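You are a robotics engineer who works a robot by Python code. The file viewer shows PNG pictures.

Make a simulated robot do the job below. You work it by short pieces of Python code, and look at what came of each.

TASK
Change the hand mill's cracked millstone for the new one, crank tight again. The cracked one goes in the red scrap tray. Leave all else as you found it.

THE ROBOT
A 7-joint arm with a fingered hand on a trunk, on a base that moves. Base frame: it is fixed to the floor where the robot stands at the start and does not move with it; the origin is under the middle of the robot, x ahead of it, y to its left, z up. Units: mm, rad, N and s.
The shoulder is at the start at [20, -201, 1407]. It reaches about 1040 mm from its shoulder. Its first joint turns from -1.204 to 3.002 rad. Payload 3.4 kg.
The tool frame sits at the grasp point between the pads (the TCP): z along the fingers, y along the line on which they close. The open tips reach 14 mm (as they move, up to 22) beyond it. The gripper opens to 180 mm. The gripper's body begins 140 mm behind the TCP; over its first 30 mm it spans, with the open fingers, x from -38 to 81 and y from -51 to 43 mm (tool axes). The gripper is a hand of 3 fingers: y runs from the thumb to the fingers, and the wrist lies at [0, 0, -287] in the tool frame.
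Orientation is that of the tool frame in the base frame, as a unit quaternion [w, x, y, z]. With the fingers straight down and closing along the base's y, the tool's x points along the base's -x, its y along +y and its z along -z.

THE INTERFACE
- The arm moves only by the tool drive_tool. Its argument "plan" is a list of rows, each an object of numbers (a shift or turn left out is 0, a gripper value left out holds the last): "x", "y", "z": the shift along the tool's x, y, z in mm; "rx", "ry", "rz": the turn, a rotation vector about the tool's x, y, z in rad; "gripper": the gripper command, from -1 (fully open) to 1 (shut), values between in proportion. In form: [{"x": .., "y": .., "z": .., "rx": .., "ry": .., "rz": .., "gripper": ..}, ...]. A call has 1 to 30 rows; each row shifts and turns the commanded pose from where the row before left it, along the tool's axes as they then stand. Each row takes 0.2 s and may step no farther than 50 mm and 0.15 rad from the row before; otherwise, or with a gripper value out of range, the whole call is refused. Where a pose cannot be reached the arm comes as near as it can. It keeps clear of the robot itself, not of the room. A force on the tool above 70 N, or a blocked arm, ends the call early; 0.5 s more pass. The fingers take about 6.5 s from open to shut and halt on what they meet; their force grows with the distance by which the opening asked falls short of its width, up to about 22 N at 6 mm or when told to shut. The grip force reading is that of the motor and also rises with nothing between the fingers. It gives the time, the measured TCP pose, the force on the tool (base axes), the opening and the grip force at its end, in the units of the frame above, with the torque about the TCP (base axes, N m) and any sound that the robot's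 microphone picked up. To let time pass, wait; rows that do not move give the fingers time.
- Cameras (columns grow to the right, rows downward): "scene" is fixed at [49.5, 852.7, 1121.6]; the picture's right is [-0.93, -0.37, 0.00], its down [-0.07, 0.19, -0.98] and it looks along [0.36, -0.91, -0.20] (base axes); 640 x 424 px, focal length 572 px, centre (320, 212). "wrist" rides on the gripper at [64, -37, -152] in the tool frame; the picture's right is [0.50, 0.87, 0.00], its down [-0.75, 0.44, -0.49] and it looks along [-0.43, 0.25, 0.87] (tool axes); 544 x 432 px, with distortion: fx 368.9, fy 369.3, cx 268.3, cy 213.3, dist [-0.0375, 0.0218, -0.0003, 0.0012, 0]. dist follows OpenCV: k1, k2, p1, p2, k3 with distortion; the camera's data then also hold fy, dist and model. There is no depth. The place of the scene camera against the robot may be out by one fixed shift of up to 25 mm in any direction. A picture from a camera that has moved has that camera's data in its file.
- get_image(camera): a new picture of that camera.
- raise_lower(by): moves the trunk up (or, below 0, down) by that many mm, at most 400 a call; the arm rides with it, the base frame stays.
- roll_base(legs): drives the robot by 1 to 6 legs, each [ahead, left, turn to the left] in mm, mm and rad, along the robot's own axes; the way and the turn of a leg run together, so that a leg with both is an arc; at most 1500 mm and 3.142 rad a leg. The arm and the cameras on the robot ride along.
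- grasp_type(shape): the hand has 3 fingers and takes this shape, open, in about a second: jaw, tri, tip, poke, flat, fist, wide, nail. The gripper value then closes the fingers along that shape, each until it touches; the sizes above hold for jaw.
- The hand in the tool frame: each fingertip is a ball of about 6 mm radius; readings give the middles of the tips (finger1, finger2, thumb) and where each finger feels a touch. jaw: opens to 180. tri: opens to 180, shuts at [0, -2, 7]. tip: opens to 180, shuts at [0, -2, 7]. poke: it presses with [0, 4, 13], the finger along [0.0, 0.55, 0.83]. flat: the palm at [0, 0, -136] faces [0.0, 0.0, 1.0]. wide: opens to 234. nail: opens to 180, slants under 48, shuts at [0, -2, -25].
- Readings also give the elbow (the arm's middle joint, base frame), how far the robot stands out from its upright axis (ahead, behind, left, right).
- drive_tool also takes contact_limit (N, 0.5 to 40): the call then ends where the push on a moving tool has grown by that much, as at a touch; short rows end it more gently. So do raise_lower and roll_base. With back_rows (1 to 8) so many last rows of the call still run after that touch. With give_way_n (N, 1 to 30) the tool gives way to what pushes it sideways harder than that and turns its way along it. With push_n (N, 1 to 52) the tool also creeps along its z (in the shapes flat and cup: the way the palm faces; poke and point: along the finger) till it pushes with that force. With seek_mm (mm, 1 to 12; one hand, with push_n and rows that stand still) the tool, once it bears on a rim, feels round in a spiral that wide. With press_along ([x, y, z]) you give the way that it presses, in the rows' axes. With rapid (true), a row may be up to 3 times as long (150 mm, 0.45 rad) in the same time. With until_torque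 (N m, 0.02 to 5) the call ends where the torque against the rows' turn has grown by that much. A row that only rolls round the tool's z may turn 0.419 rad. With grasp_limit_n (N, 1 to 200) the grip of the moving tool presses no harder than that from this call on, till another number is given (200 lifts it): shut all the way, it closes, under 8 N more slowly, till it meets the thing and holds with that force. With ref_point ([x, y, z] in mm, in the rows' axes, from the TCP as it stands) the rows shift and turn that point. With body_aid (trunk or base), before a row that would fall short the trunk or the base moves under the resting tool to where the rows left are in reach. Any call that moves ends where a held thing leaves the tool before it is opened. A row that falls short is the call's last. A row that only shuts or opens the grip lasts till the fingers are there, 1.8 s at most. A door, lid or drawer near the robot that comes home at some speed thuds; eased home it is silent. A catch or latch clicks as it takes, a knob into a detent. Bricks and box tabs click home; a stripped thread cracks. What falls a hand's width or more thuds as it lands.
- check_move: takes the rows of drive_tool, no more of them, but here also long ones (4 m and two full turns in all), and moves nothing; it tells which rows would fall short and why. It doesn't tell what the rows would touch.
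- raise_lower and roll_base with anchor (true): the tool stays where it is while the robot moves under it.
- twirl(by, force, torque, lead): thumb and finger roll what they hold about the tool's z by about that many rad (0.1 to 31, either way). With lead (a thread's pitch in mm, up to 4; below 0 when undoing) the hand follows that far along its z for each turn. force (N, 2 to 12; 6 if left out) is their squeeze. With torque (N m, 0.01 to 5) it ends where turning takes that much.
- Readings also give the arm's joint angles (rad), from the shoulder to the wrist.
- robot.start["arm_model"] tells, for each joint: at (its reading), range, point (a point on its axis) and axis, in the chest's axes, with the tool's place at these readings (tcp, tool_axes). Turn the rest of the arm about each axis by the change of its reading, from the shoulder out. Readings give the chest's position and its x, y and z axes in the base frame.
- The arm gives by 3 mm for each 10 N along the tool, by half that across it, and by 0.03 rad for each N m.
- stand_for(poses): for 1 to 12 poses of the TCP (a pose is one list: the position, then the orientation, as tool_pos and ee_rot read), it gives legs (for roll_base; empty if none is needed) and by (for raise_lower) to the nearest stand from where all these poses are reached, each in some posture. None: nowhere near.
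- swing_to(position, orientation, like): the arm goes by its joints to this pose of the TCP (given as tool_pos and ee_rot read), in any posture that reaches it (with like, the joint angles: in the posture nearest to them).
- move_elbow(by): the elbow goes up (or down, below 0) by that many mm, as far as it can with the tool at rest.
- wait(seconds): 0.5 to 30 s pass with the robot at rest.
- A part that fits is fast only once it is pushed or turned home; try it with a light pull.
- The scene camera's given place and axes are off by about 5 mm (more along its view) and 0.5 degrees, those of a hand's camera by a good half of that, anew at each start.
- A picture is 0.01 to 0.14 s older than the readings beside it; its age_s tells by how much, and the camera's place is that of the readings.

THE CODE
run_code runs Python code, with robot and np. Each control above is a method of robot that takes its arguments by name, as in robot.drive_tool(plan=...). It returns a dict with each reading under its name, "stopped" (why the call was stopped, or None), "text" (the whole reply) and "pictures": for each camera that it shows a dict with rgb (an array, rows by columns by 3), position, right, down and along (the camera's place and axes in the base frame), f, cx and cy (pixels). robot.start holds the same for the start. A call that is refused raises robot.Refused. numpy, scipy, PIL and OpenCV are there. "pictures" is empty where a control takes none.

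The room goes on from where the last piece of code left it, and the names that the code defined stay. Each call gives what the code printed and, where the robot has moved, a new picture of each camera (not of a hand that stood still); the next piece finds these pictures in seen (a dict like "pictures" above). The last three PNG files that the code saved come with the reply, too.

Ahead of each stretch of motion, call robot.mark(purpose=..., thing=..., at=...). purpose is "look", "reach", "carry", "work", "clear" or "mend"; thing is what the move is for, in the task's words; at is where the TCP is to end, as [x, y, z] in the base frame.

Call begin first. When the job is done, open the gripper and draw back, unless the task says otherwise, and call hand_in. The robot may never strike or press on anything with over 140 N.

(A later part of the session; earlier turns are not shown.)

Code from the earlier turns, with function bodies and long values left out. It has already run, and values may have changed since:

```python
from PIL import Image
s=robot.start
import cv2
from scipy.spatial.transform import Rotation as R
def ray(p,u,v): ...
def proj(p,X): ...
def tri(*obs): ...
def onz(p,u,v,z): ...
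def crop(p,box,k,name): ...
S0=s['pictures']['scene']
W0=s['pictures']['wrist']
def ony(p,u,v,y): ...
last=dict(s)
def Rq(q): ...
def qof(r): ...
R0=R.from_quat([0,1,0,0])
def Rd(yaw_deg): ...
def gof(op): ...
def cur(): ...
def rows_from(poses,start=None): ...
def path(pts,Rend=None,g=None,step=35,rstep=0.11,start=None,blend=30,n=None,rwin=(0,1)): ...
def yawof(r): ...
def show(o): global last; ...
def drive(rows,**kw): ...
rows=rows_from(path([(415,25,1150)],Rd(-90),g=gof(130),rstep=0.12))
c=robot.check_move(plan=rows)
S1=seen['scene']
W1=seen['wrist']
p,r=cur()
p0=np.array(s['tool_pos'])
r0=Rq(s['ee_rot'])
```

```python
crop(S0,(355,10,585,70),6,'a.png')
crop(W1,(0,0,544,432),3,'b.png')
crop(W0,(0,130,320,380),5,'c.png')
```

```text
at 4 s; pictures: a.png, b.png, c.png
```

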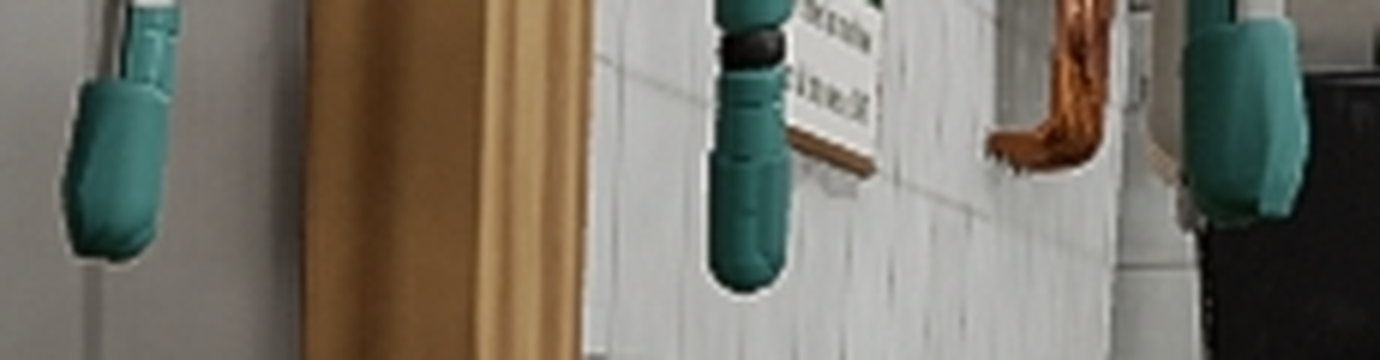

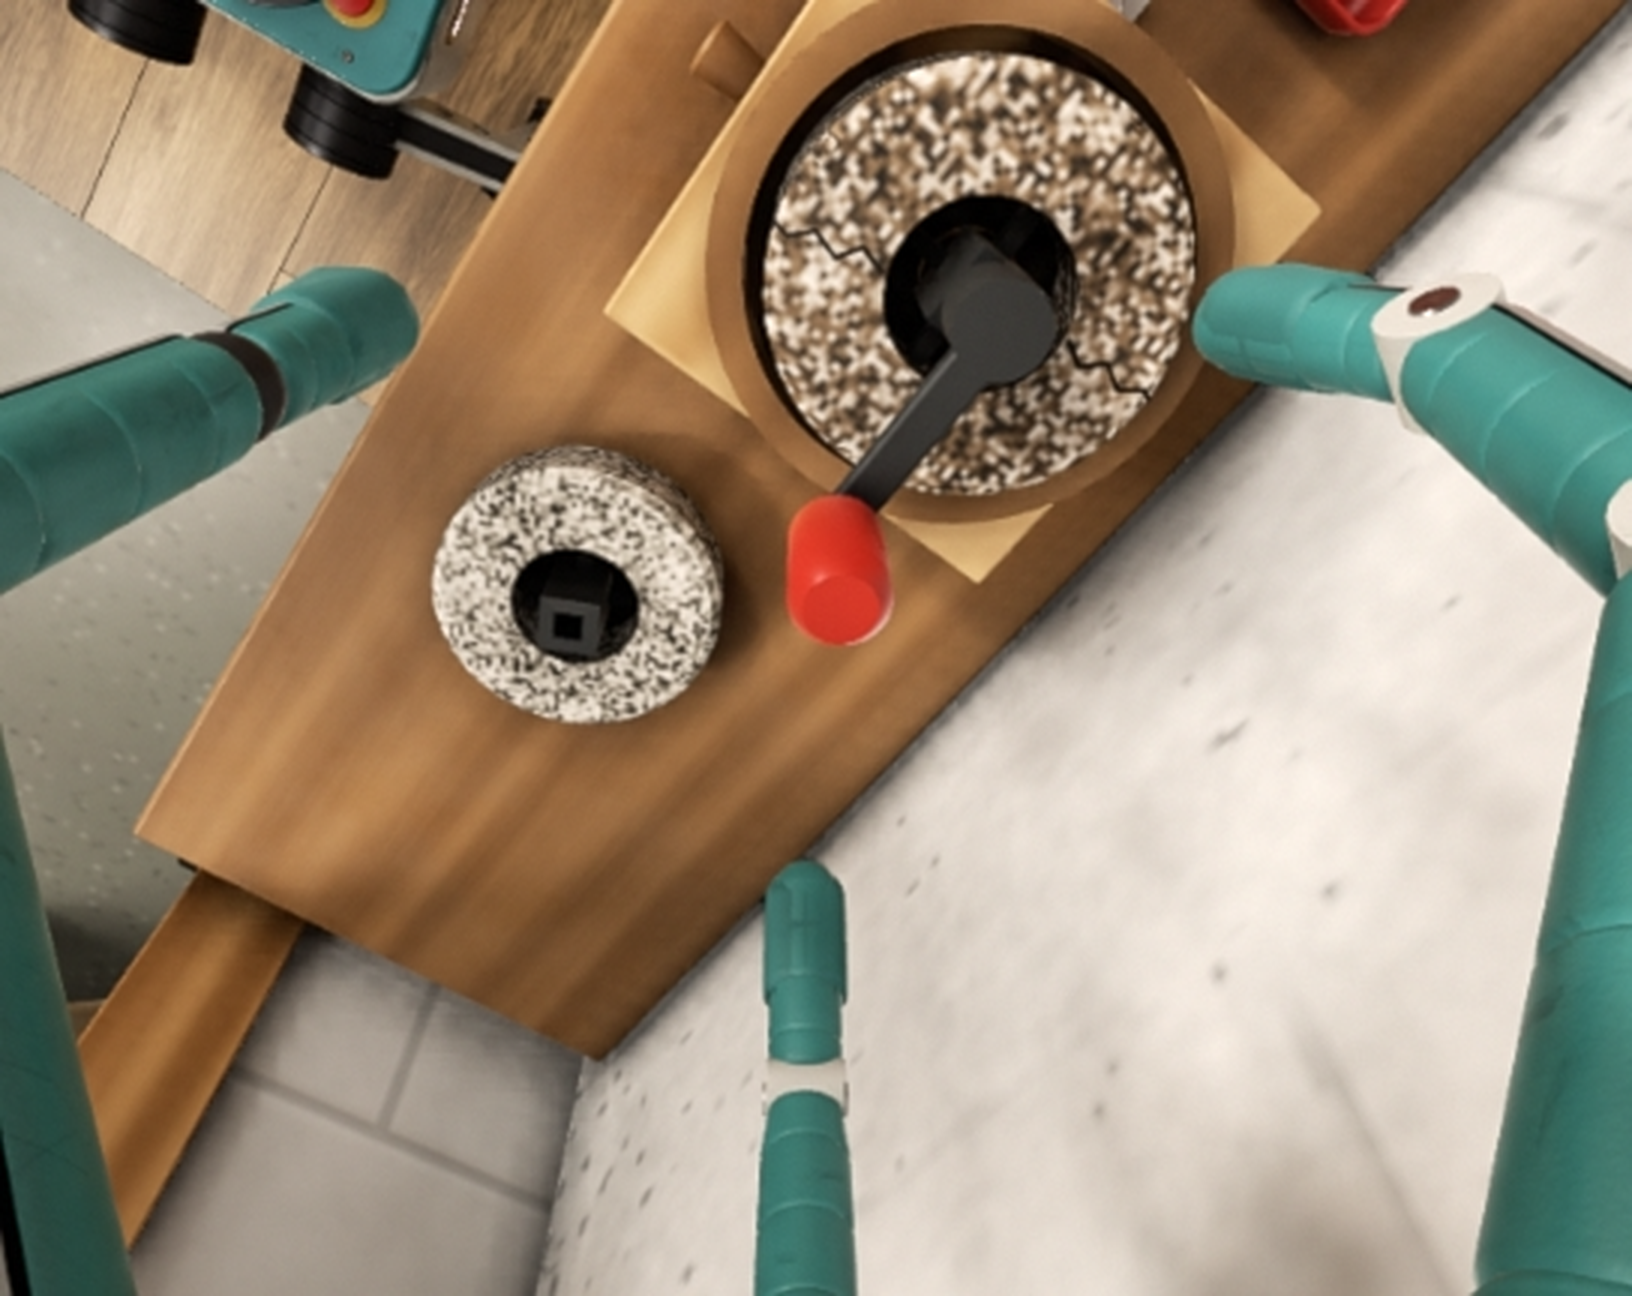

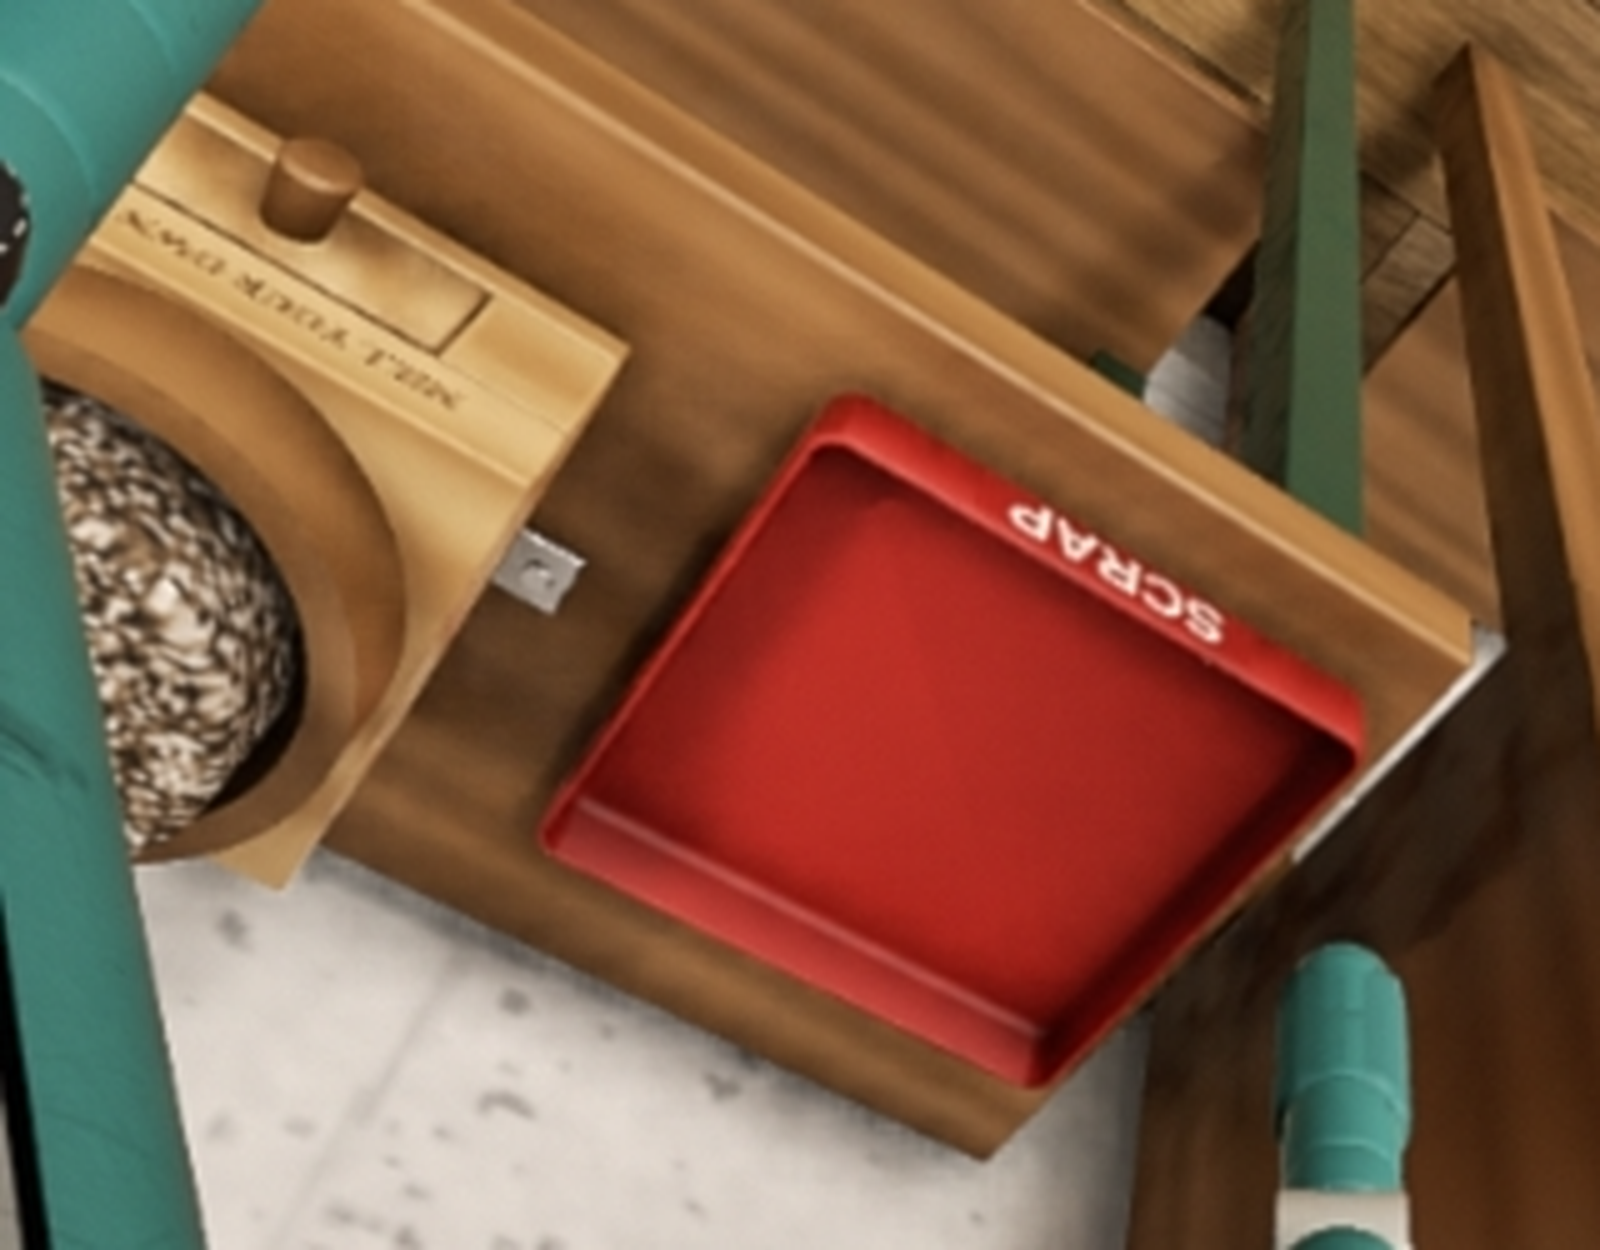

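```python
from scipy.optimize import least_squares
p1,r1=cur();ft1=last['fingertips']
def adj(p,x,local):
    q=dict(p);B=np.array([p['right'],p['down'],p['along']]).T
    q['position']=np.array(p['position'])+(B@x[:3] if local else x[:3])
    B2=B@R.from_rotvec(x[3:6]).as_matrix()
    q['right'],q['down'],q['along']=B2.T
    return q
views={'S':S1,'W0':W0,'W1':W1}
known=[]
for t,su,wu in zip(ft1,[(251.9,67.3),(288.1,70.5),(338.1,67.1)],[(412,108),(268.5,298.5),(124,106)]):
    known+= [(p1+r1.apply(t),'S',su,1.0),(p1+r1.apply(t),'W1',wu,3.0)]
for t,su,wu in zip(s['fingertips'],[(355+1245/6,10+185/6),(355+112/6,10+226/6),(355+748/6,10+262/6)],[None,(269,329),None]):
    known+= [(p0+r0.apply(t),'S',su,1.5)]
    if wu: known+=[(p0+r0.apply(t),'W0',wu,3.0)]
feat={
'box fl bot':{'S':(280.3,296.7),'W0':(126,199.6)},
'box fl top':{'S':(279,243.3),'W0':(106,227.2)},
'box bl top':{'S':(180.2,230.6),'W0':(56.4,308),'W1':(440.5,70.3)},
'box fr top':{'S':(336.5,219),'W1':(201.7,103.7)},
'drawer knob':{'S':(322.3,262),'W0':(64,163),'W1':(236,15.5)},
'table fl':{'S':(180.5,398),'W0':(293.6,262.5)},
'table fr':{'S':(442,220.7),'W1':(45,277)},
'table br':{'S':(324,208.8),'W1':(199.5,353.5)},
'knob top':{'S':(284.5,127.7),'W1':(230+302/6,1218/6)},
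'hub top':{'S':(260,162.7),'W1':(230+619/6,662/6)},
'new boss':{'S':(339.7,216.8),'W1':(189.5,208.8)},
}
def bundle():
    names=list(feat)
    X0=[tri(*[(views[v],*uv) for v,uv in feat[n].items()])[0] for n in names]
    def res(x):
        V={k:(adj(p,x[:6],False) if k.startswith('S') else adj(p,x[6:12],True)) for k,p in views.items()}
        r=list(x[:3]/15)+list(x[3:6]/0.007)+list(x[6:9]/2.5)+list(x[9:12]/0.004)
        for X,v,uv,sg in known: r+=list((proj(V[v],X)-uv)/sg)
        for i,n in enumerate(names):
            for v,uv in feat[n].items(): r+=list((proj(V[v],x[12+3*i:15+3*i])-uv)/0.8)
        return np.array(r)
    f=least_squares(res,np.r_[np.zeros(12),np.ravel(X0)],x_scale='jac')
    print(f.x[:12].round(4),'cost',f.cost)
    for i,n in enumerate(names): print(n,f.x[12+3*i:15+3*i].round(1))
    print(f.fun.round(1))
    return f.x[:6],f.x[6:12]
xs,xw=bundle()
def SC(p): return adj(p,xs,False)
def WC(p): return adj(p,xw,True)
```

```text
[ 8.92800e-01 -1.22392e+01 -1.52194e+01 -1.50000e-03  3.60000e-03
  5.80000e-03 -2.24830e+00  3.62900e-01  1.07580e+00  1.70000e-03
  1.20000e-03 -1.70000e-03] cost 4.809481758585729
box fl bot [381.  150.5 826.8]
box fl top [381.2 150.7 904.3]
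box bl top [557.6 129.2 902.9]
box fr top [360.6 -24.9 903.7]
drawer knob [350.7  64.6 856.6]
table fl [356.  426.2 823.3]
table fr [ 252.6 -433.4  823.9]
table br [ 553.4 -473.6  822.6]
knob top [ 450.1  -20.9 1051.3]
hub top [ 458.5   51.3 1001.5]
new boss [ 403.9 -164.1  875.9]
[ 0.1 -0.8 -1.  -0.2  0.5  0.8 -0.9  0.1  0.4  0.4  0.3 -0.4  1.1  0.1
  0.3 -0.4  0.5  0.1 -0.5  0.1 -0.8  0.3 -0.2  0.7  0.1 -0.2  0.1  0.2
  0.6  0.1  0.2  0.2 -0.  -0.   0.  -0.   0.   0.  -0.   0.  -0.2 -0.1
 -0.2 -0.3  0.  -0.1 -0.4  0.1 -0.3 -0.   0.  -0.1  0.3  0.1 -0.1  0.2
 -0.1 -0.1  0.  -0.1  0.5 -0.3  0.4 -0.   0.2 -0.   0.2  0.  -0.5 -0.
 -0.3 -0.   0.1  0.   0.   0.  -0.4  0.1 -0.3 -0. ]
at 4 s; pictures: none, as the robot has not moved
```

```python
S=SC(S1);W=WC(W1)
AX=np.array([458.8,51.7])
def onaxisplane(p,u,v,c):
    o,d=ray(p,u,v);n=np.r_[np.array(c[:2])-o[:2],0];n/=np.linalg.norm(n)
    X=o+d*((np.r_[c[:2],0]-o)@n)/(d@n);side=np.cross(n,[0,0,1])
    return round(float((X-np.r_[c[:2],0])@side),1),round(float(X[2]),1)
for nm,uv in [('hub top',(260,162.7)),('hub bottom',(251.3,177.3)),('stone l top',(218.3,191.5)),('stone r top',(302.5,191)),('hub l',(251.2,170)),('hub r',(268.8,170)),('ring l',(206,207.5)),('ring r',(315.3,205)),('boss l',(249,180)),('boss r',(271.7,180)),('boss edge',(262.7,182)),('eye l',(242,189.3)),('eye r',(279,188.7))]:
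    print(nm,onaxisplane(S,*uv,AX))
for nm,uv in [('knob l',(276,142)),('knob r',(292.8,142)),('knob bot',(284.5,158.3)),('arm bot',(287,161))]:
    print(nm,onaxisplane(S,*uv,[450.1,-20.9]))
def circ(P):
    P=np.array(P)[:,:2];A=np.c_[2*P,np.ones(len(P))];x=np.linalg.lstsq(A,(P**2).sum(1),rcond=None)[0]
    rr=np.sqrt(x[2]+x[:2]@x[:2]);return x[:2].round(1),round(rr,1),(np.linalg.norm(P-x[:2],axis=1)-rr).round(1)
print('old stone',circ([onz(W,230+u/6,v/6,957) for u,v in [(146,570),(200,790),(530,992),(800,910),(1010,500),(900,215),(650,112),(420,160),(220,330)]]))
print('old eye',circ([onz(W,230+u/6,v/6,959) for u,v in [(388,590),(440,725),(600,390),(730,450),(775,570),(450,450)]]))
print('new stone',circ([onz(W,135+u/10,140+v/10,856) for u,v in [(88,540),(200,820),(620,1012),(930,900),(1045,620),(250,240),(530,150),(880,300)]]))
print('new eye',circ([onz(W,135+u/10,140+v/10,859) for u,v in [(353,600),(550,430),(780,620),(590,810),(420,745),(720,490)]]))
B=[onz(W,135+u/10,140+v/10,876) for u,v in [(452,588),(652,610),(640,785),(440,762)]]
print(B,[ (round(np.degrees(np.arctan2(*(B[(i+1)%4]-B[i])[1::-1])),1),round(np.linalg.norm(B[(i+1)%4]-B[i]),1)) for i in range(4)],np.mean(B,0))
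B=[onz(W,135+u/10,140+v/10,876) for u,v in [(498,643),(596,651),(590,736),(494,725)]]
print(B,[ (round(np.degrees(np.arctan2(*(B[(i+1)%4]-B[i])[1::-1])),1),round(np.linalg.norm(B[(i+1)%4]-B[i]),1)) for i in range(4)],np.mean(B,0))
for nm,uv in [('new r top',(374,229)),('new r bot',(373.5,245))]:
    print(nm,onaxisplane(S,*uv,[403.9,-164.1]))
print('tray',[onz(WC(W0),u/5,130+v/5,853) for u,v in [(820,435),(1368,752),(1040,1095),(532,842)]])
def bright(p,box,k,name,gam=0.45):
    a=(255*(p['rgb']/255.)**gam).astype(np.uint8)
    im=Image.fromarray(a).crop(box);im.resize((im.width*k,im.height*k),Image.BICUBIC).save(name)
bright(W1,(285,55,370,140),14,'a.png');bright(W1,(165,175,220,230),20,'b.png');bright(S1,(235,120,305,200),14,'c.png')
```

```text
hub top (0.3, 1001.5)
hub bottom (-13.7, 979.0)
stone l top (-65.2, 957.8)
stone r top (65.8, 955.6)
hub l (-13.5, 990.4)
hub r (13.6, 989.9)
ring l (-85.2, 933.0)
ring r (85.9, 932.6)
boss l (-17.4, 974.8)
boss r (17.8, 974.1)
boss edge (3.7, 971.3)
eye l (-28.6, 960.5)
eye r (28.9, 960.1)
knob l (-13.7, 1028.1)
knob r (14.0, 1027.8)
knob bot (-0.1, 1001.0)
arm bot (3.9, 996.5)
old stone (array([459.1,  51.9]), np.float64(65.6), array([ 0.3,  0.2,  0.1, -0.4, -0.3,  1.3, -0.4, -0.9,  0.2]))
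old eye (array([459.2,  52. ]), np.float64(29.1), array([ 0.2, -0.2, -0.2, -0.1,  0.2,  0.1]))
new stone (array([ 403.6, -163.2]), np.float64(65.0), array([-0. , -0.6,  0.2,  0.6, -0.3, -0.1,  1.1, -1.1]))
new eye (array([ 404.1, -163.3]), np.float64(29.1), array([-0. , -0.4, -0.5,  0. ,  0.1,  0.7]))
[array([ 387.7, -156.5,  876. ]), array([ 411.5, -146.4,  876. ]), array([ 421.3, -171. ,  876. ]), array([ 396.7, -181.2,  876. ])] [(np.float64(23.0), np.float64(25.9)), (np.float64(-68.3), np.float64(26.5)), (np.float64(-157.5), np.float64(26.6)), (np.float64(110.0), np.float64(26.3))] [ 404.3   -163.775  876.   ]
[array([ 396.1, -160.9,  876. ]), array([ 407.7, -155.5,  876. ]), array([ 412.4, -167.5,  876. ]), array([ 400.7, -172.4,  876. ])] [(np.float64(25.0), np.float64(12.8)), (np.float64(-68.6), np.float64(12.9)), (np.float64(-157.3), np.float64(12.7)), (np.float64(111.8), np.float64(12.4))] [ 404.225 -164.075  876.   ]
new r top (66.0, 852.4)
new r bot (65.5, 820.8)
tray [array([363. , 210.4, 853. ]), array([383.7, 404.2, 853. ]), array([578.9, 382.5, 853. ]), array([554.9, 186.5, 853. ])]
at 4 s; pictures: a.png, b.png, c.png
```

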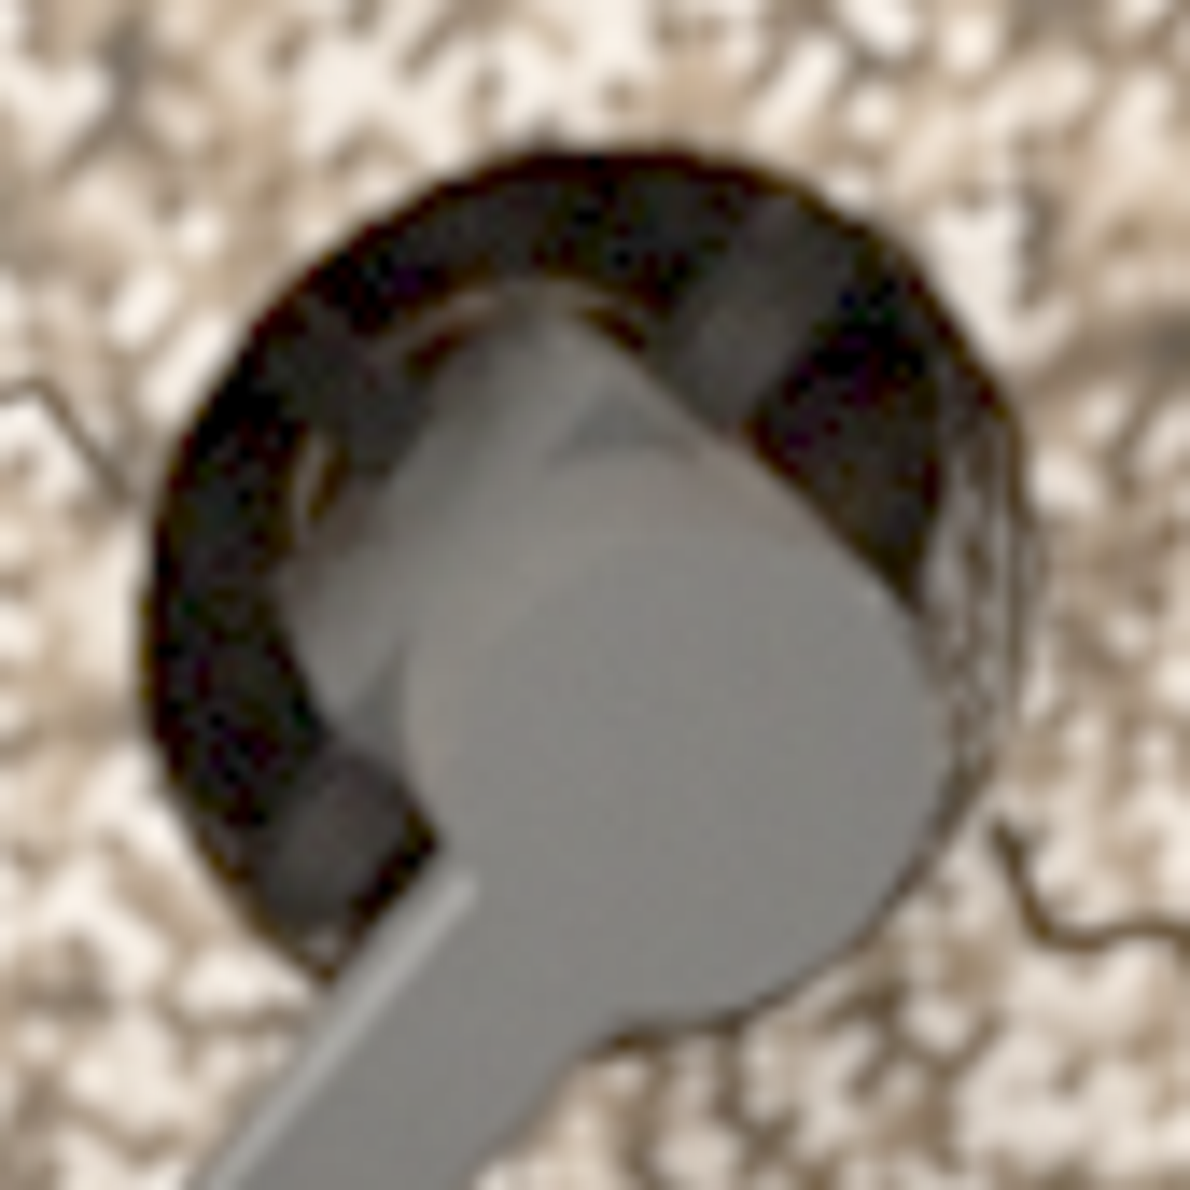

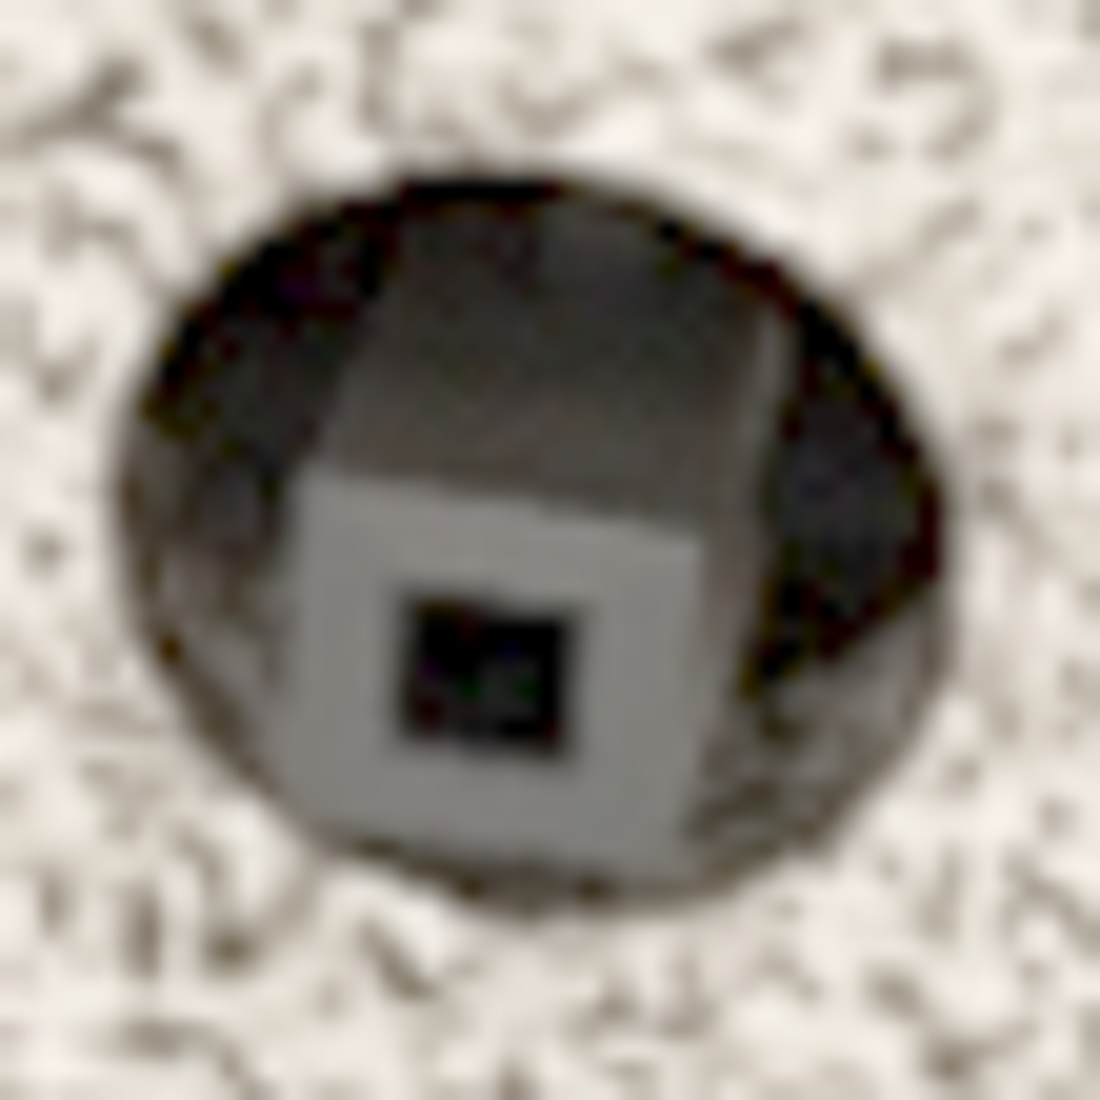

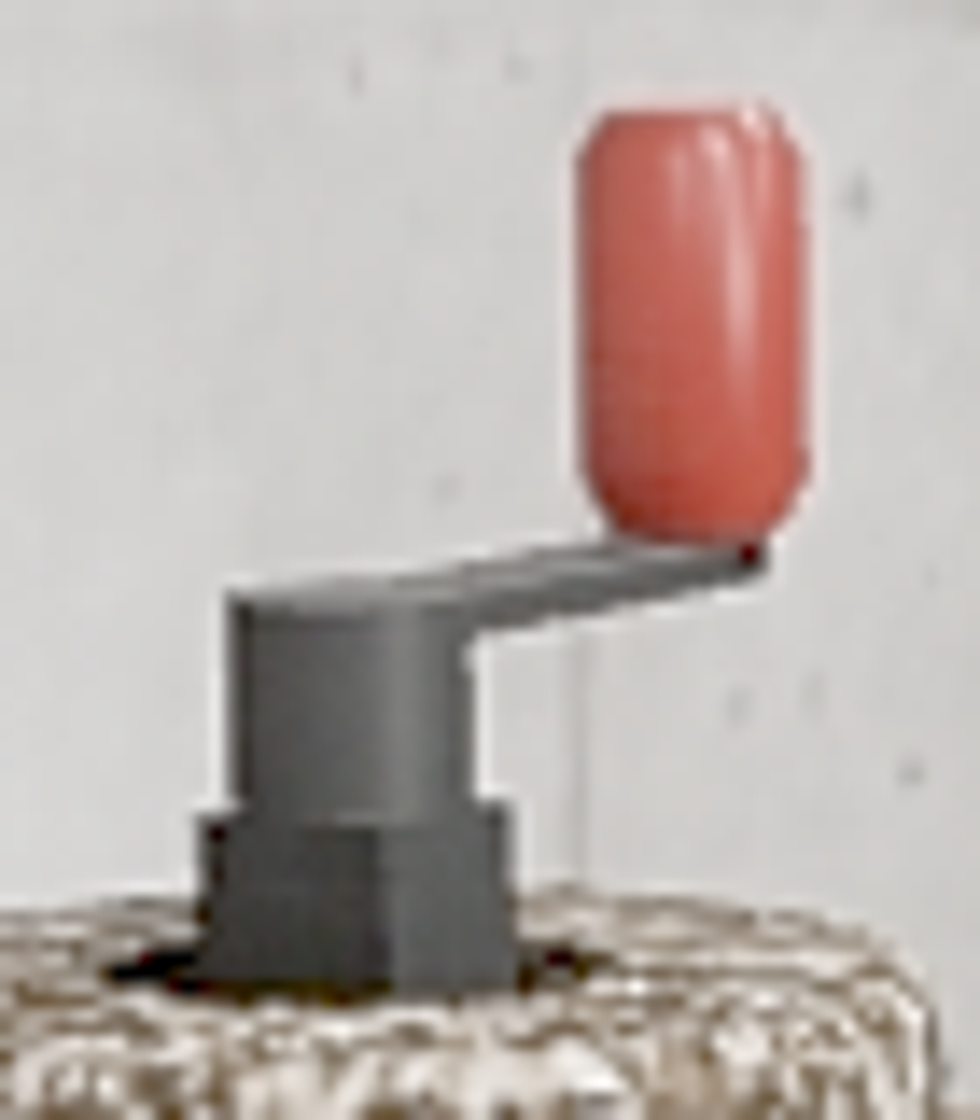

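```python
nw=np.array([np.cos(np.radians(-6.9)),np.sin(np.radians(-6.9)),0]);tw=np.array([-nw[1],nw[0],0])
def onwall(p,u,v,dist):
    o,d=ray(p,u,v);return (o+d*((np.r_[AX,0]@nw+dist-o@nw)/(d@nw))).round(0)
def wallimg(p,dist):
    a,zz=np.meshgrid(np.arange(350,-550,-1.),np.arange(1300,800,-1.))
    X=np.r_[AX,0]+nw*dist+a[...,None]*tw+zz[...,None]*np.array([0,0,1.])
    d=X-p['position'];c=np.stack([d@p['right'],d@p['down'],d@p['along']],-1)
    x,y=c[...,0]/c[...,2],c[...,1]/c[...,2]
    if 'dist' in p:
        r2=x*x+y*y;k=1+p['dist'][0]*r2+p['dist'][1]*r2*r2;x,y=x*k,y*k
    return cv2.remap(p['rgb'],(p['cx']+p['f']*x-.5).astype('f4'),(p['cy']+p['f']*y-.5).astype('f4'),cv2.INTER_CUBIC)
def hp(a):
    g=cv2.cvtColor(a,cv2.COLOR_RGB2GRAY).astype('f4');return cv2.GaussianBlur(g,(0,0),2)-cv2.GaussianBlur(g,(0,0),7)
def msk(a):
    a=a.astype(int);return cv2.erode((((a.max(2)-a.min(2))<25)&(a.min(2)>90)).astype('u1'),np.ones((25,25)))>0
for dist in range(150,200,4):
    A,B=wallimg(S,dist),wallimg(W,dist);m=msk(A)&msk(B)
    print(dist,m.sum(),np.corrcoef(hp(A)[m],hp(B)[m])[0,1].round(2))
Image.fromarray(np.vstack([wallimg(S,165),wallimg(W,165)])).save('a.png')
```

```text
150 60191 -0.12
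154 60860 -0.15
158 61090 0.23
162 62220 0.86
166 62412 0.42
170 62950 -0.07
174 62583 -0.05
178 62363 0.01
182 62006 0.02
186 61520 0.01
190 61483 -0.0
194 61162 0.05
198 60985 0.05
at 4 s; pictures: a.png
```

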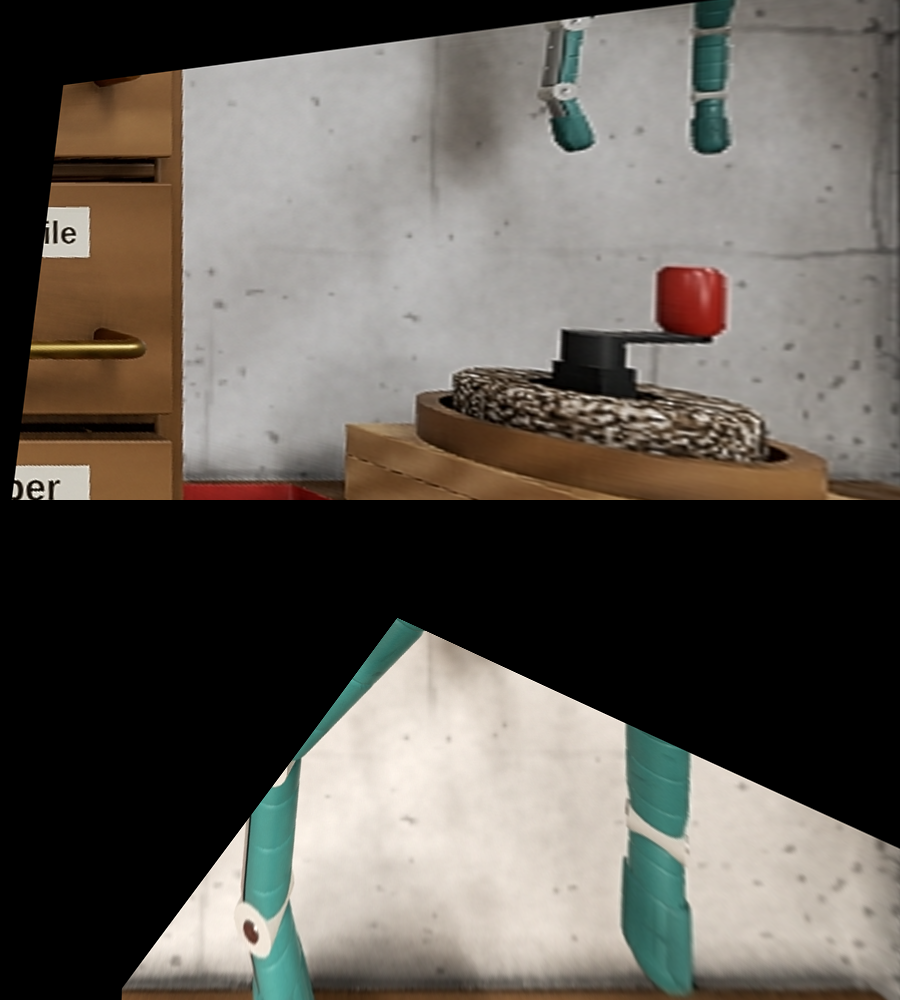

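```python
def Rt(yaw,tilt): return R.from_rotvec(-tw*np.radians(tilt))*Rd(yaw)
RK=Rt(-97,8);print(RK.apply([0,0,1]))
K0=np.array([450.1,-20.9,1021.])
T=K0-RK.apply([0,0,7])
rows=rows_from(path([T+[0,0,60],T],RK,g=gof(48),step=14,blend=40,rwin=(0,0.7)))
c=robot.check_move(plan=rows);print(len(rows),c['text'])
robot.mark(purpose='reach',thing='crank knob',at=T.tolist())
o=drive(rows)
print(T)
```

```text
[ 0.13816512 -0.01671982 -0.99026807]
13 every row is in reach
fingertips at the last pose, as now bent (base frame): [[495.0, 35.0, 1026.0], [479.0, -88.0, 1027.0], [382.0, -13.0, 1012.0]]
{'stopped': None, 'clock': 7.5, 'tool_pos': [451.0, -21.4, 1029.0], 'ee_rot': [0.053, 0.75, 0.658, 0.044], 'wrist_force': [-0.1, 0.5, 0.4], 'wrist_torque': [0.0, -0.01, -0.02], 'opening': 48.2, 'finger_force': 0.0, 'shape': 'jaw', 'fingertips': [[25.6, 15.6, 6.3], [-26.1, 15.1, 6.4], [0.2, -30.1, 7.5]], 'joint angles': [1.52, 0.508, -1.726, 1.864, -1.81, 1.408, -1.621], 'elbow': [371.4, -357.3, 1382.5], "joints allow a turn about the tool's z of": [4.887, -1.396]} yaw -97.5
[ 449.13284418  -20.78296129 1027.93187648]
at 8 s; pictures: scene, wrist
```

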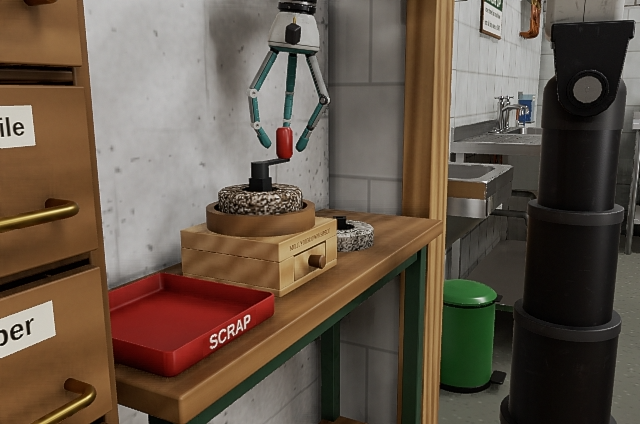

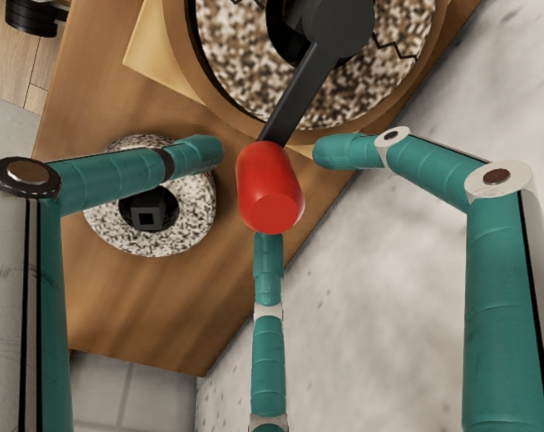

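```python
S2=seen['scene'];W2=seen['wrist'];p2,r2=cur();ft2=last['fingertips']
print(last['stands out'])
crop(W2,(180,0,400,250),5,'a.png');crop(S2,(235,90,335,200),10,'b.png');bright(W2,(110,30,210,250),6,'c.png',0.7)
for t in ft2:
    X=p2+r2.apply(t);print(X.round(1),proj(SC(S2),X).round(1),proj(WC(W2),X).round(1))
for X in [[450.1,-20.9,1051.3],[458.5,51.3,1001.5],[360.6,-24.9,903.7],[403.9,-164.1,875.9]]: print(proj(WC(W2),X))
```

```text
[524.0, 256.0, 238.0, 433.0]
[ 470.5    1.8 1024.8] [267.  144.7] [331.2 156.5]
[ 463.3  -49.4 1024.8] [284.3 142.3] [272.3 238.7]
[ 422.5  -17.5 1017.4] [298.9 149. ] [216.1 153.4]
[278.481488   216.79048104]
[346.40813809  27.39091981]
[125.39280705  64.73696851]
[147.90165304 220.24718034]
at 8 s; pictures: a.png, b.png, c.png
```

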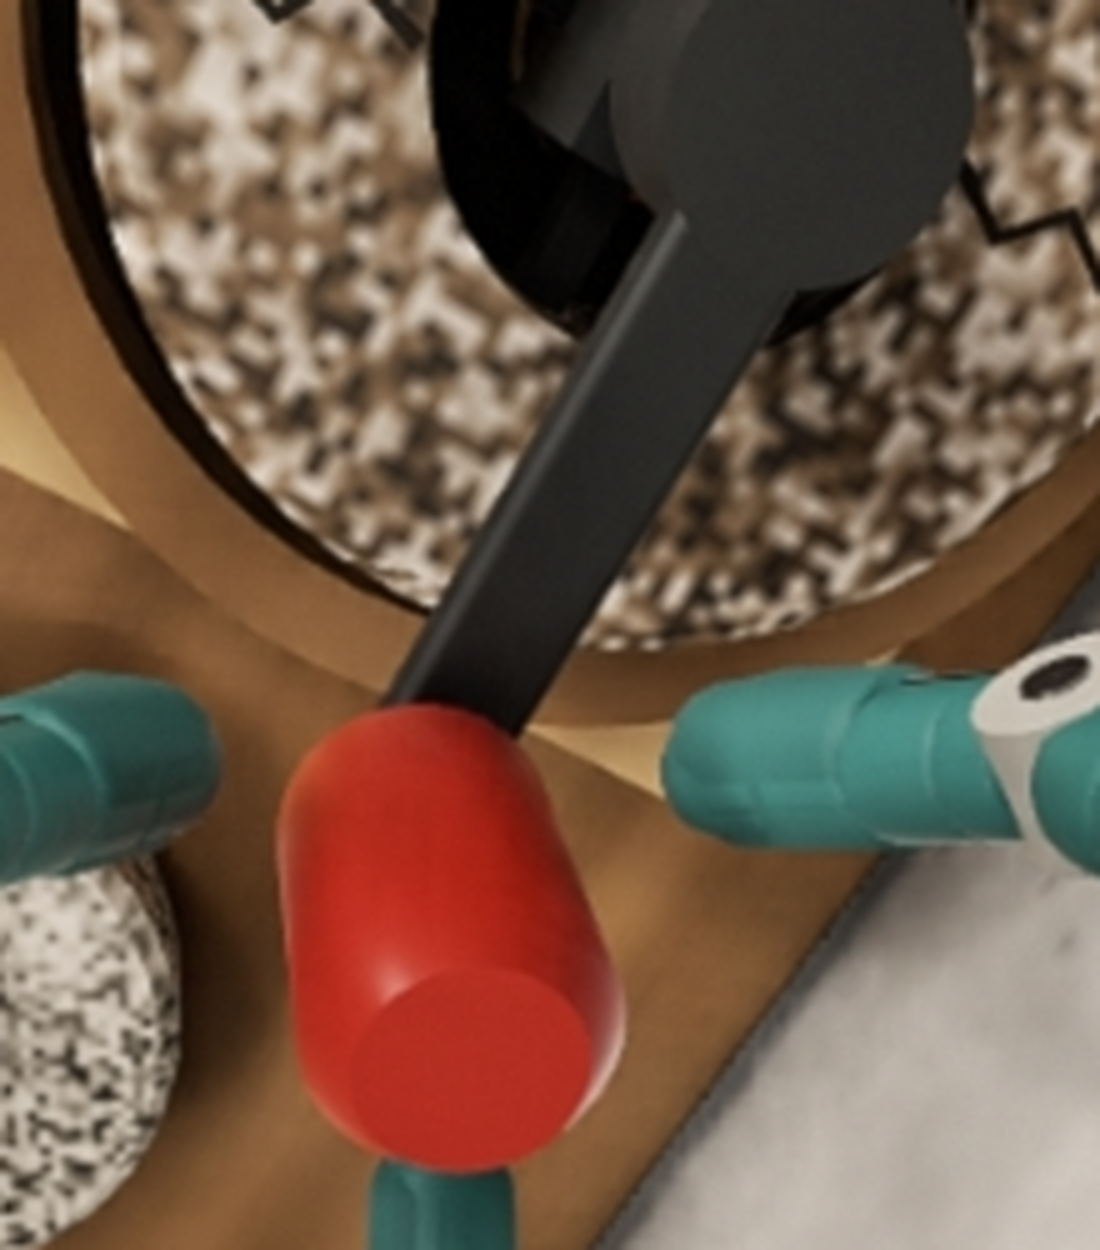

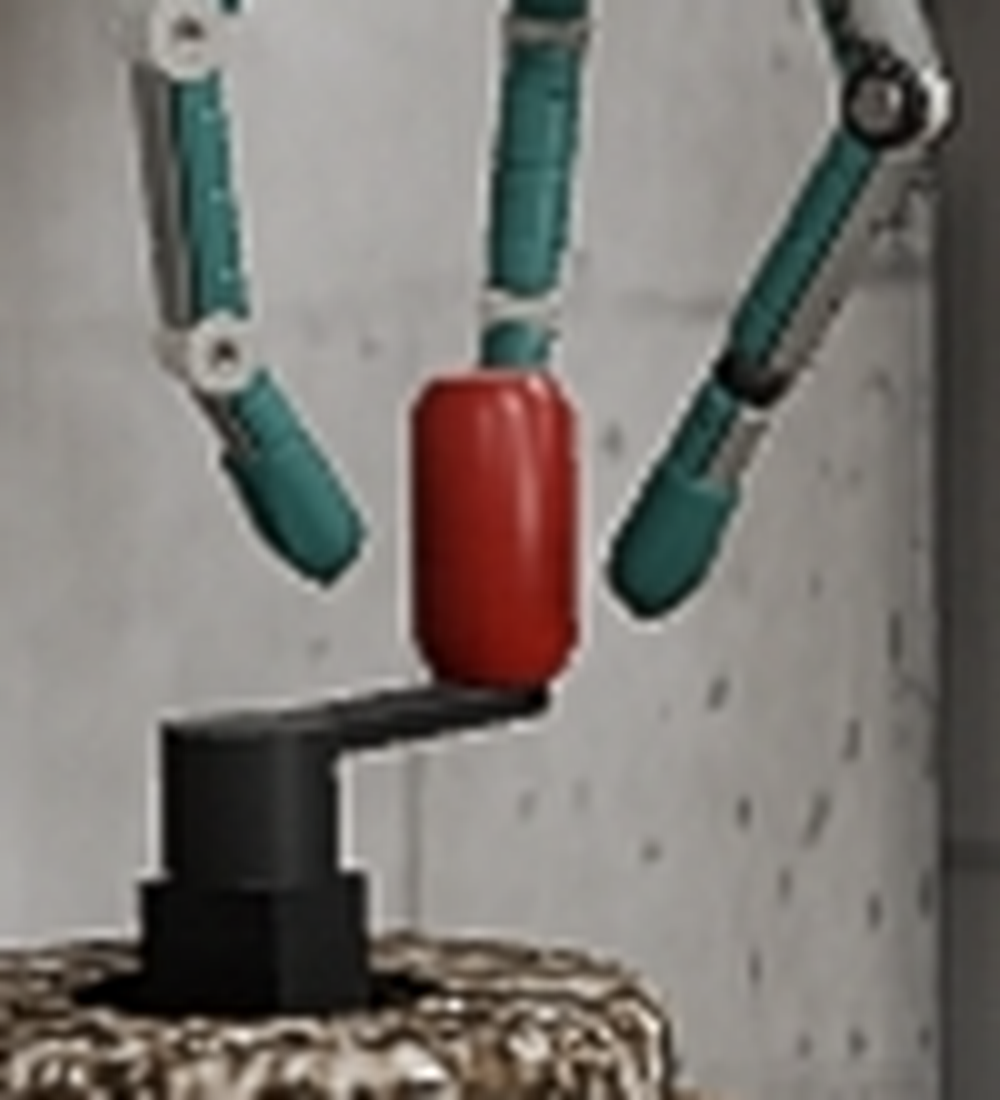

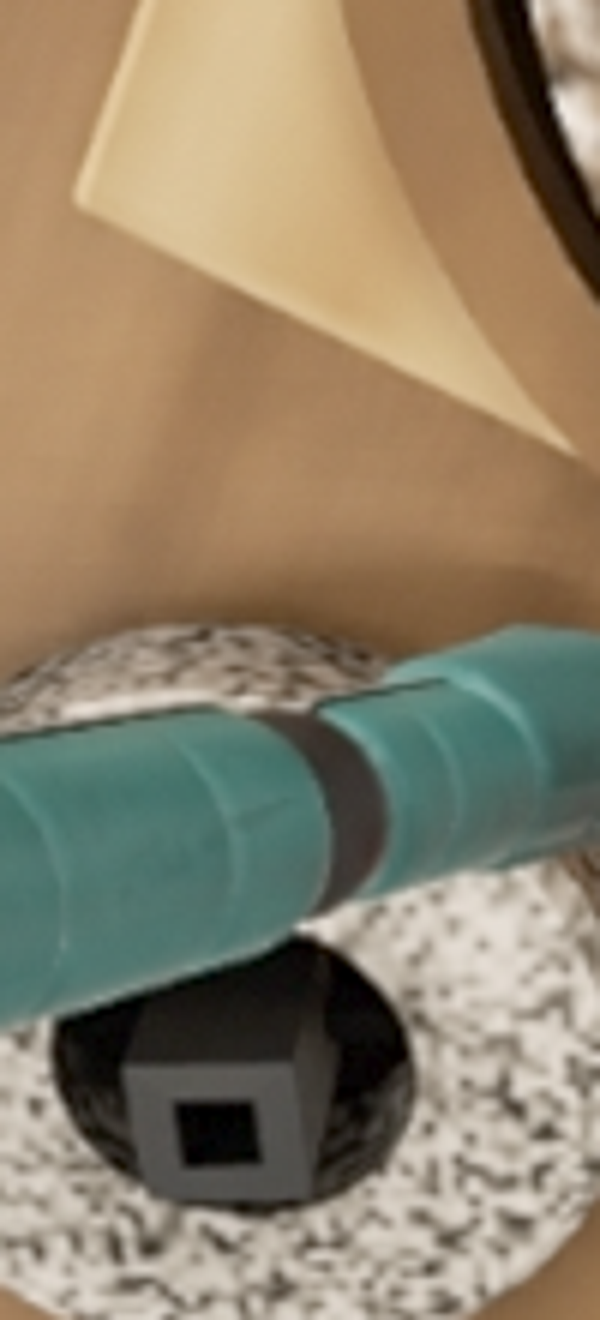

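```python
views['W2']=W2
feat['knob top']['W2']=(180+470/5,1070/5)
feat['hub top']['W2']=(180+822/5,118/5)
feat['box fr top']['W2']=(110+74/6,30+206/6)
feat['new boss']['W2']=(110+218/6,30+1133/6)
for t,su,wu in zip(ft2,[(267.5,144.7),None,(299.7,148.3)],[(325,153.5),None,(212,151.5)]):
    if su: known+= [(p2+r2.apply(t),'S',su,1.0),(p2+r2.apply(t),'W2',wu,2.0)]
xs,xw=bundle()
S=SC(S1);W=WC(W1)
print('corner',onwall(W,585/3,1060/3,163),onwall(W,540/3,1290/3,163),onwall(S,329,100,163))
print('frame',tri((S,407,210),(W,302/3,925/3)))
for z in (830,850,900,950): print(z,onz(W,302/3,925/3,z),onz(W,198/3,875/3,z),onz(W,135/3,1240/3,z),onz(W,80/3,1045/3,z))
for u in (407,434,451): print(u,[ony(S,u,100,y) for y in (-440,-470,-500)])
```

```text
[ 4.81400e-01 -1.18088e+01 -1.58529e+01 -9.00000e-04  3.50000e-03
  4.10000e-03  5.77000e-02  1.38500e+00  2.27250e+00  5.20000e-03
 -3.60000e-03 -3.00000e-03] cost 15.140657388710789
box fl bot [380.9 150.  826.2]
box fl top [381.  150.6 903.9]
box bl top [557.7 129.  902.3]
box fr top [360.1 -25.1 903.9]
drawer knob [350.6  64.5 856.5]
table fl [356.  425.5 822. ]
table fr [ 252.1 -432.1  824.8]
table br [ 551.7 -470.2  823.5]
knob top [ 450.1  -20.7 1050.7]
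hub top [ 458.6   51.9 1001.4]
new boss [ 403.2 -162.8  876.2]
[ 0.  -0.8 -1.1 -0.1  0.5  0.6  0.   0.6  0.9  1.3 -0.9 -0.8  1.3 -0.1
 -0.5 -1.   0.7  0.  -1.3  0.1 -0.6  0.2 -1.6  0.1 -0.  -0.2  0.1  0.1
 -0.1  0.2  0.2  0.2 -0.4 -0.2  1.7  0.8 -0.7  0.6  0.3  0.3 -0.  -0.
  0.  -0.   0.   0.  -0.   0.  -0.2 -0.1 -0.1 -0.3  0.1 -0.1 -0.1 -0.2
 -1.3  0.1  0.7 -0.2 -0.1 -0.2  0.6  0.2 -0.4  0.4  0.   0.  -0.   0.1
  0.5 -0.3  0.4 -0.   0.4 -0.   0.3  0.  -0.5  0.3 -1.5 -0.9  0.8  0.4
 -0.2 -0.2 -0.2 -0.9  0.1  0.5 -0.3  0.1 -0.5 -0.7  0.3  0.4]
corner [ 555. -511.  792.] [ 555. -508.  950.] [ 555. -512. 1090.]
frame (array([ 345.6, -445.8,  836.5]), [9.4, 9.4])
830 [ 353.9 -446.8  830. ] [ 291.6 -440.2  830. ] [ 342.  -804.2  830. ] [ 263.7 -616.7  830. ]
850 [ 354.9 -424.1  850. ] [ 295.3 -417.8  850. ] [ 343.5 -766.3  850. ] [ 268.6 -586.8  850. ]
900 [ 357.4 -367.3  900. ] [ 304.4 -361.8  900. ] [ 347.3 -671.6  900. ] [ 280.7 -512.   900. ]
950 [ 360.  -310.6  950. ] [ 313.6 -305.7  950. ] [ 351.1 -576.9  950. ] [ 292.8 -437.3  950. ]
407 [array([ 342.3, -440. , 1091.2]), array([ 349.2, -470. , 1090.8]), array([ 356. , -500. , 1090.5])]
434 [array([ 282.3, -440. , 1091.2]), array([ 287.8, -470. , 1090.9]), array([ 293.2, -500. , 1090.5])]
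451 [array([ 245.5, -440. , 1091.2]), array([ 250.1, -470. , 1090.9]), array([ 254.7, -500. , 1090.5])]
at 8 s; pictures: none, as the robot has not moved
```

```python
robot.mark(purpose='reach',thing='crank knob',at=T.tolist())
o=show(robot.roll_base(legs=[[0,180,0]],anchor=True,contact_limit=12))
print(o['text'])
```

```text
{'stopped': None, 'clock': 11.9, 'tool_pos': [450.1, -25.1, 1028.5], 'ee_rot': [0.053, 0.75, 0.657, 0.044], 'wrist_force': [0.4, -0.9, 0.3], 'wrist_torque': [-0.02, 0.01, -0.01], 'opening': 48.2, 'finger_force': 0.0, 'shape': 'jaw', 'fingertips': [[25.6, 15.6, 6.3], [-26.1, 15.1, 6.4], [0.2, -30.1, 7.5]], 'joint angles': [1.553, 0.986, -1.773, 2.002, -1.806, 1.328, -1.958], 'elbow': [257.8, -327.5, 1395.1]} yaw -97.5
clock: 11.9
tool_pos: [450.1, -25.1, 1028.5]
ee_rot: [0.053, 0.75, 0.657, 0.044]
wrist_force: [0.4, -0.9, 0.3]
wrist_torque: [-0.02, 0.01, -0.01]
opening: 48.2
finger_force: 0.0
shape: jaw
fingertips: [[25.6, 15.6, 6.3], [-26.1, 15.1, 6.4], [0.2, -30.1, 7.5]]
joint angles: [1.553, 0.986, -1.773, 2.002, -1.806, 1.328, -1.958]
elbow: [257.8, -327.5, 1395.1]
trunk travel left (down, up): [-512.0, 31.0]
robot x, y, heading: [-1.6, 185.1, -0.0]
stands out: [518.0, 256.0, 256.0, 586.0]
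chest position: [4.7, 173.6, 1405.5]
chest axes: [[1.0, -0.0027, -0.0032], [0.0028, 1.0, 0.0044], [0.0032, -0.0044, 1.0]]
at 12 s; pictures: scene, wrist
```

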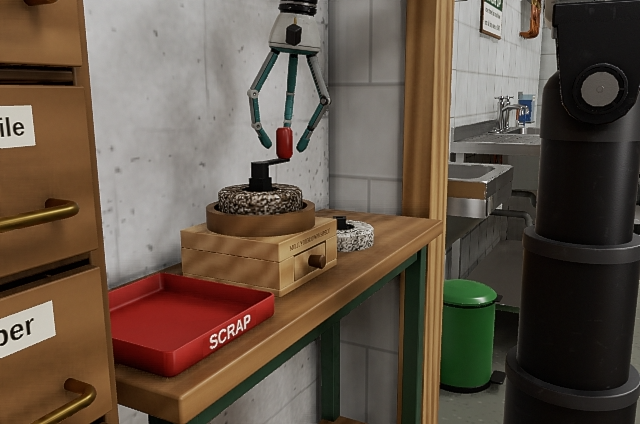

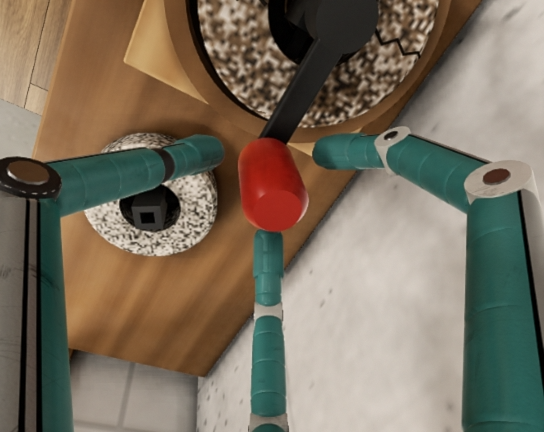

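```python
W3=seen['wrist']
def track(A,B,pts,win=21):
    a=cv2.cvtColor(A['rgb'],cv2.COLOR_RGB2GRAY);b=cv2.cvtColor(B['rgb'],cv2.COLOR_RGB2GRAY)
    q,st,er=cv2.calcOpticalFlowPyrLK(a,b,np.array(pts,'f4').reshape(-1,1,2),None,winSize=(win,win),maxLevel=1)
    return q.reshape(-1,2)
pts=[(230,30),(240,70),(340,95),(400,40),(380,75)]
for a,b in zip(pts,track(W2,W3,pts)): print(b-a,onz(WC(W3),*b,961)-onz(WC(W2),*a,961))
pts=[(150,243),(195,215)]
for a,b in zip(pts,track(W2,W3,pts,15)): print(b-a,onz(WC(W3),*b,859)-onz(WC(W2),*a,859))
print(W2['position'],W3['position'])
```

```text
[ 2.22650146 -4.09525299] [0.3 0.6 0. ]
[ 1.84791565 -3.19506073] [0.1 0.5 0. ]
[ 2.16622925 -2.7191391 ] [-0.4  0.3  0. ]
[ 3.03543091 -3.69913101] [-0.4  0.3  0. ]
[ 2.79309082 -3.20838165] [-0.4  0.4  0. ]
[ 1.26794434 -0.88323975] [0.8 1.2 0. ]
[ 1.32118225 -1.02940369] [0.4 0.9 0. ]
[ 402.    50.5 1174.8] [ 402.    48.9 1172.5]
at 12 s; pictures: none, as the robot has not moved
```

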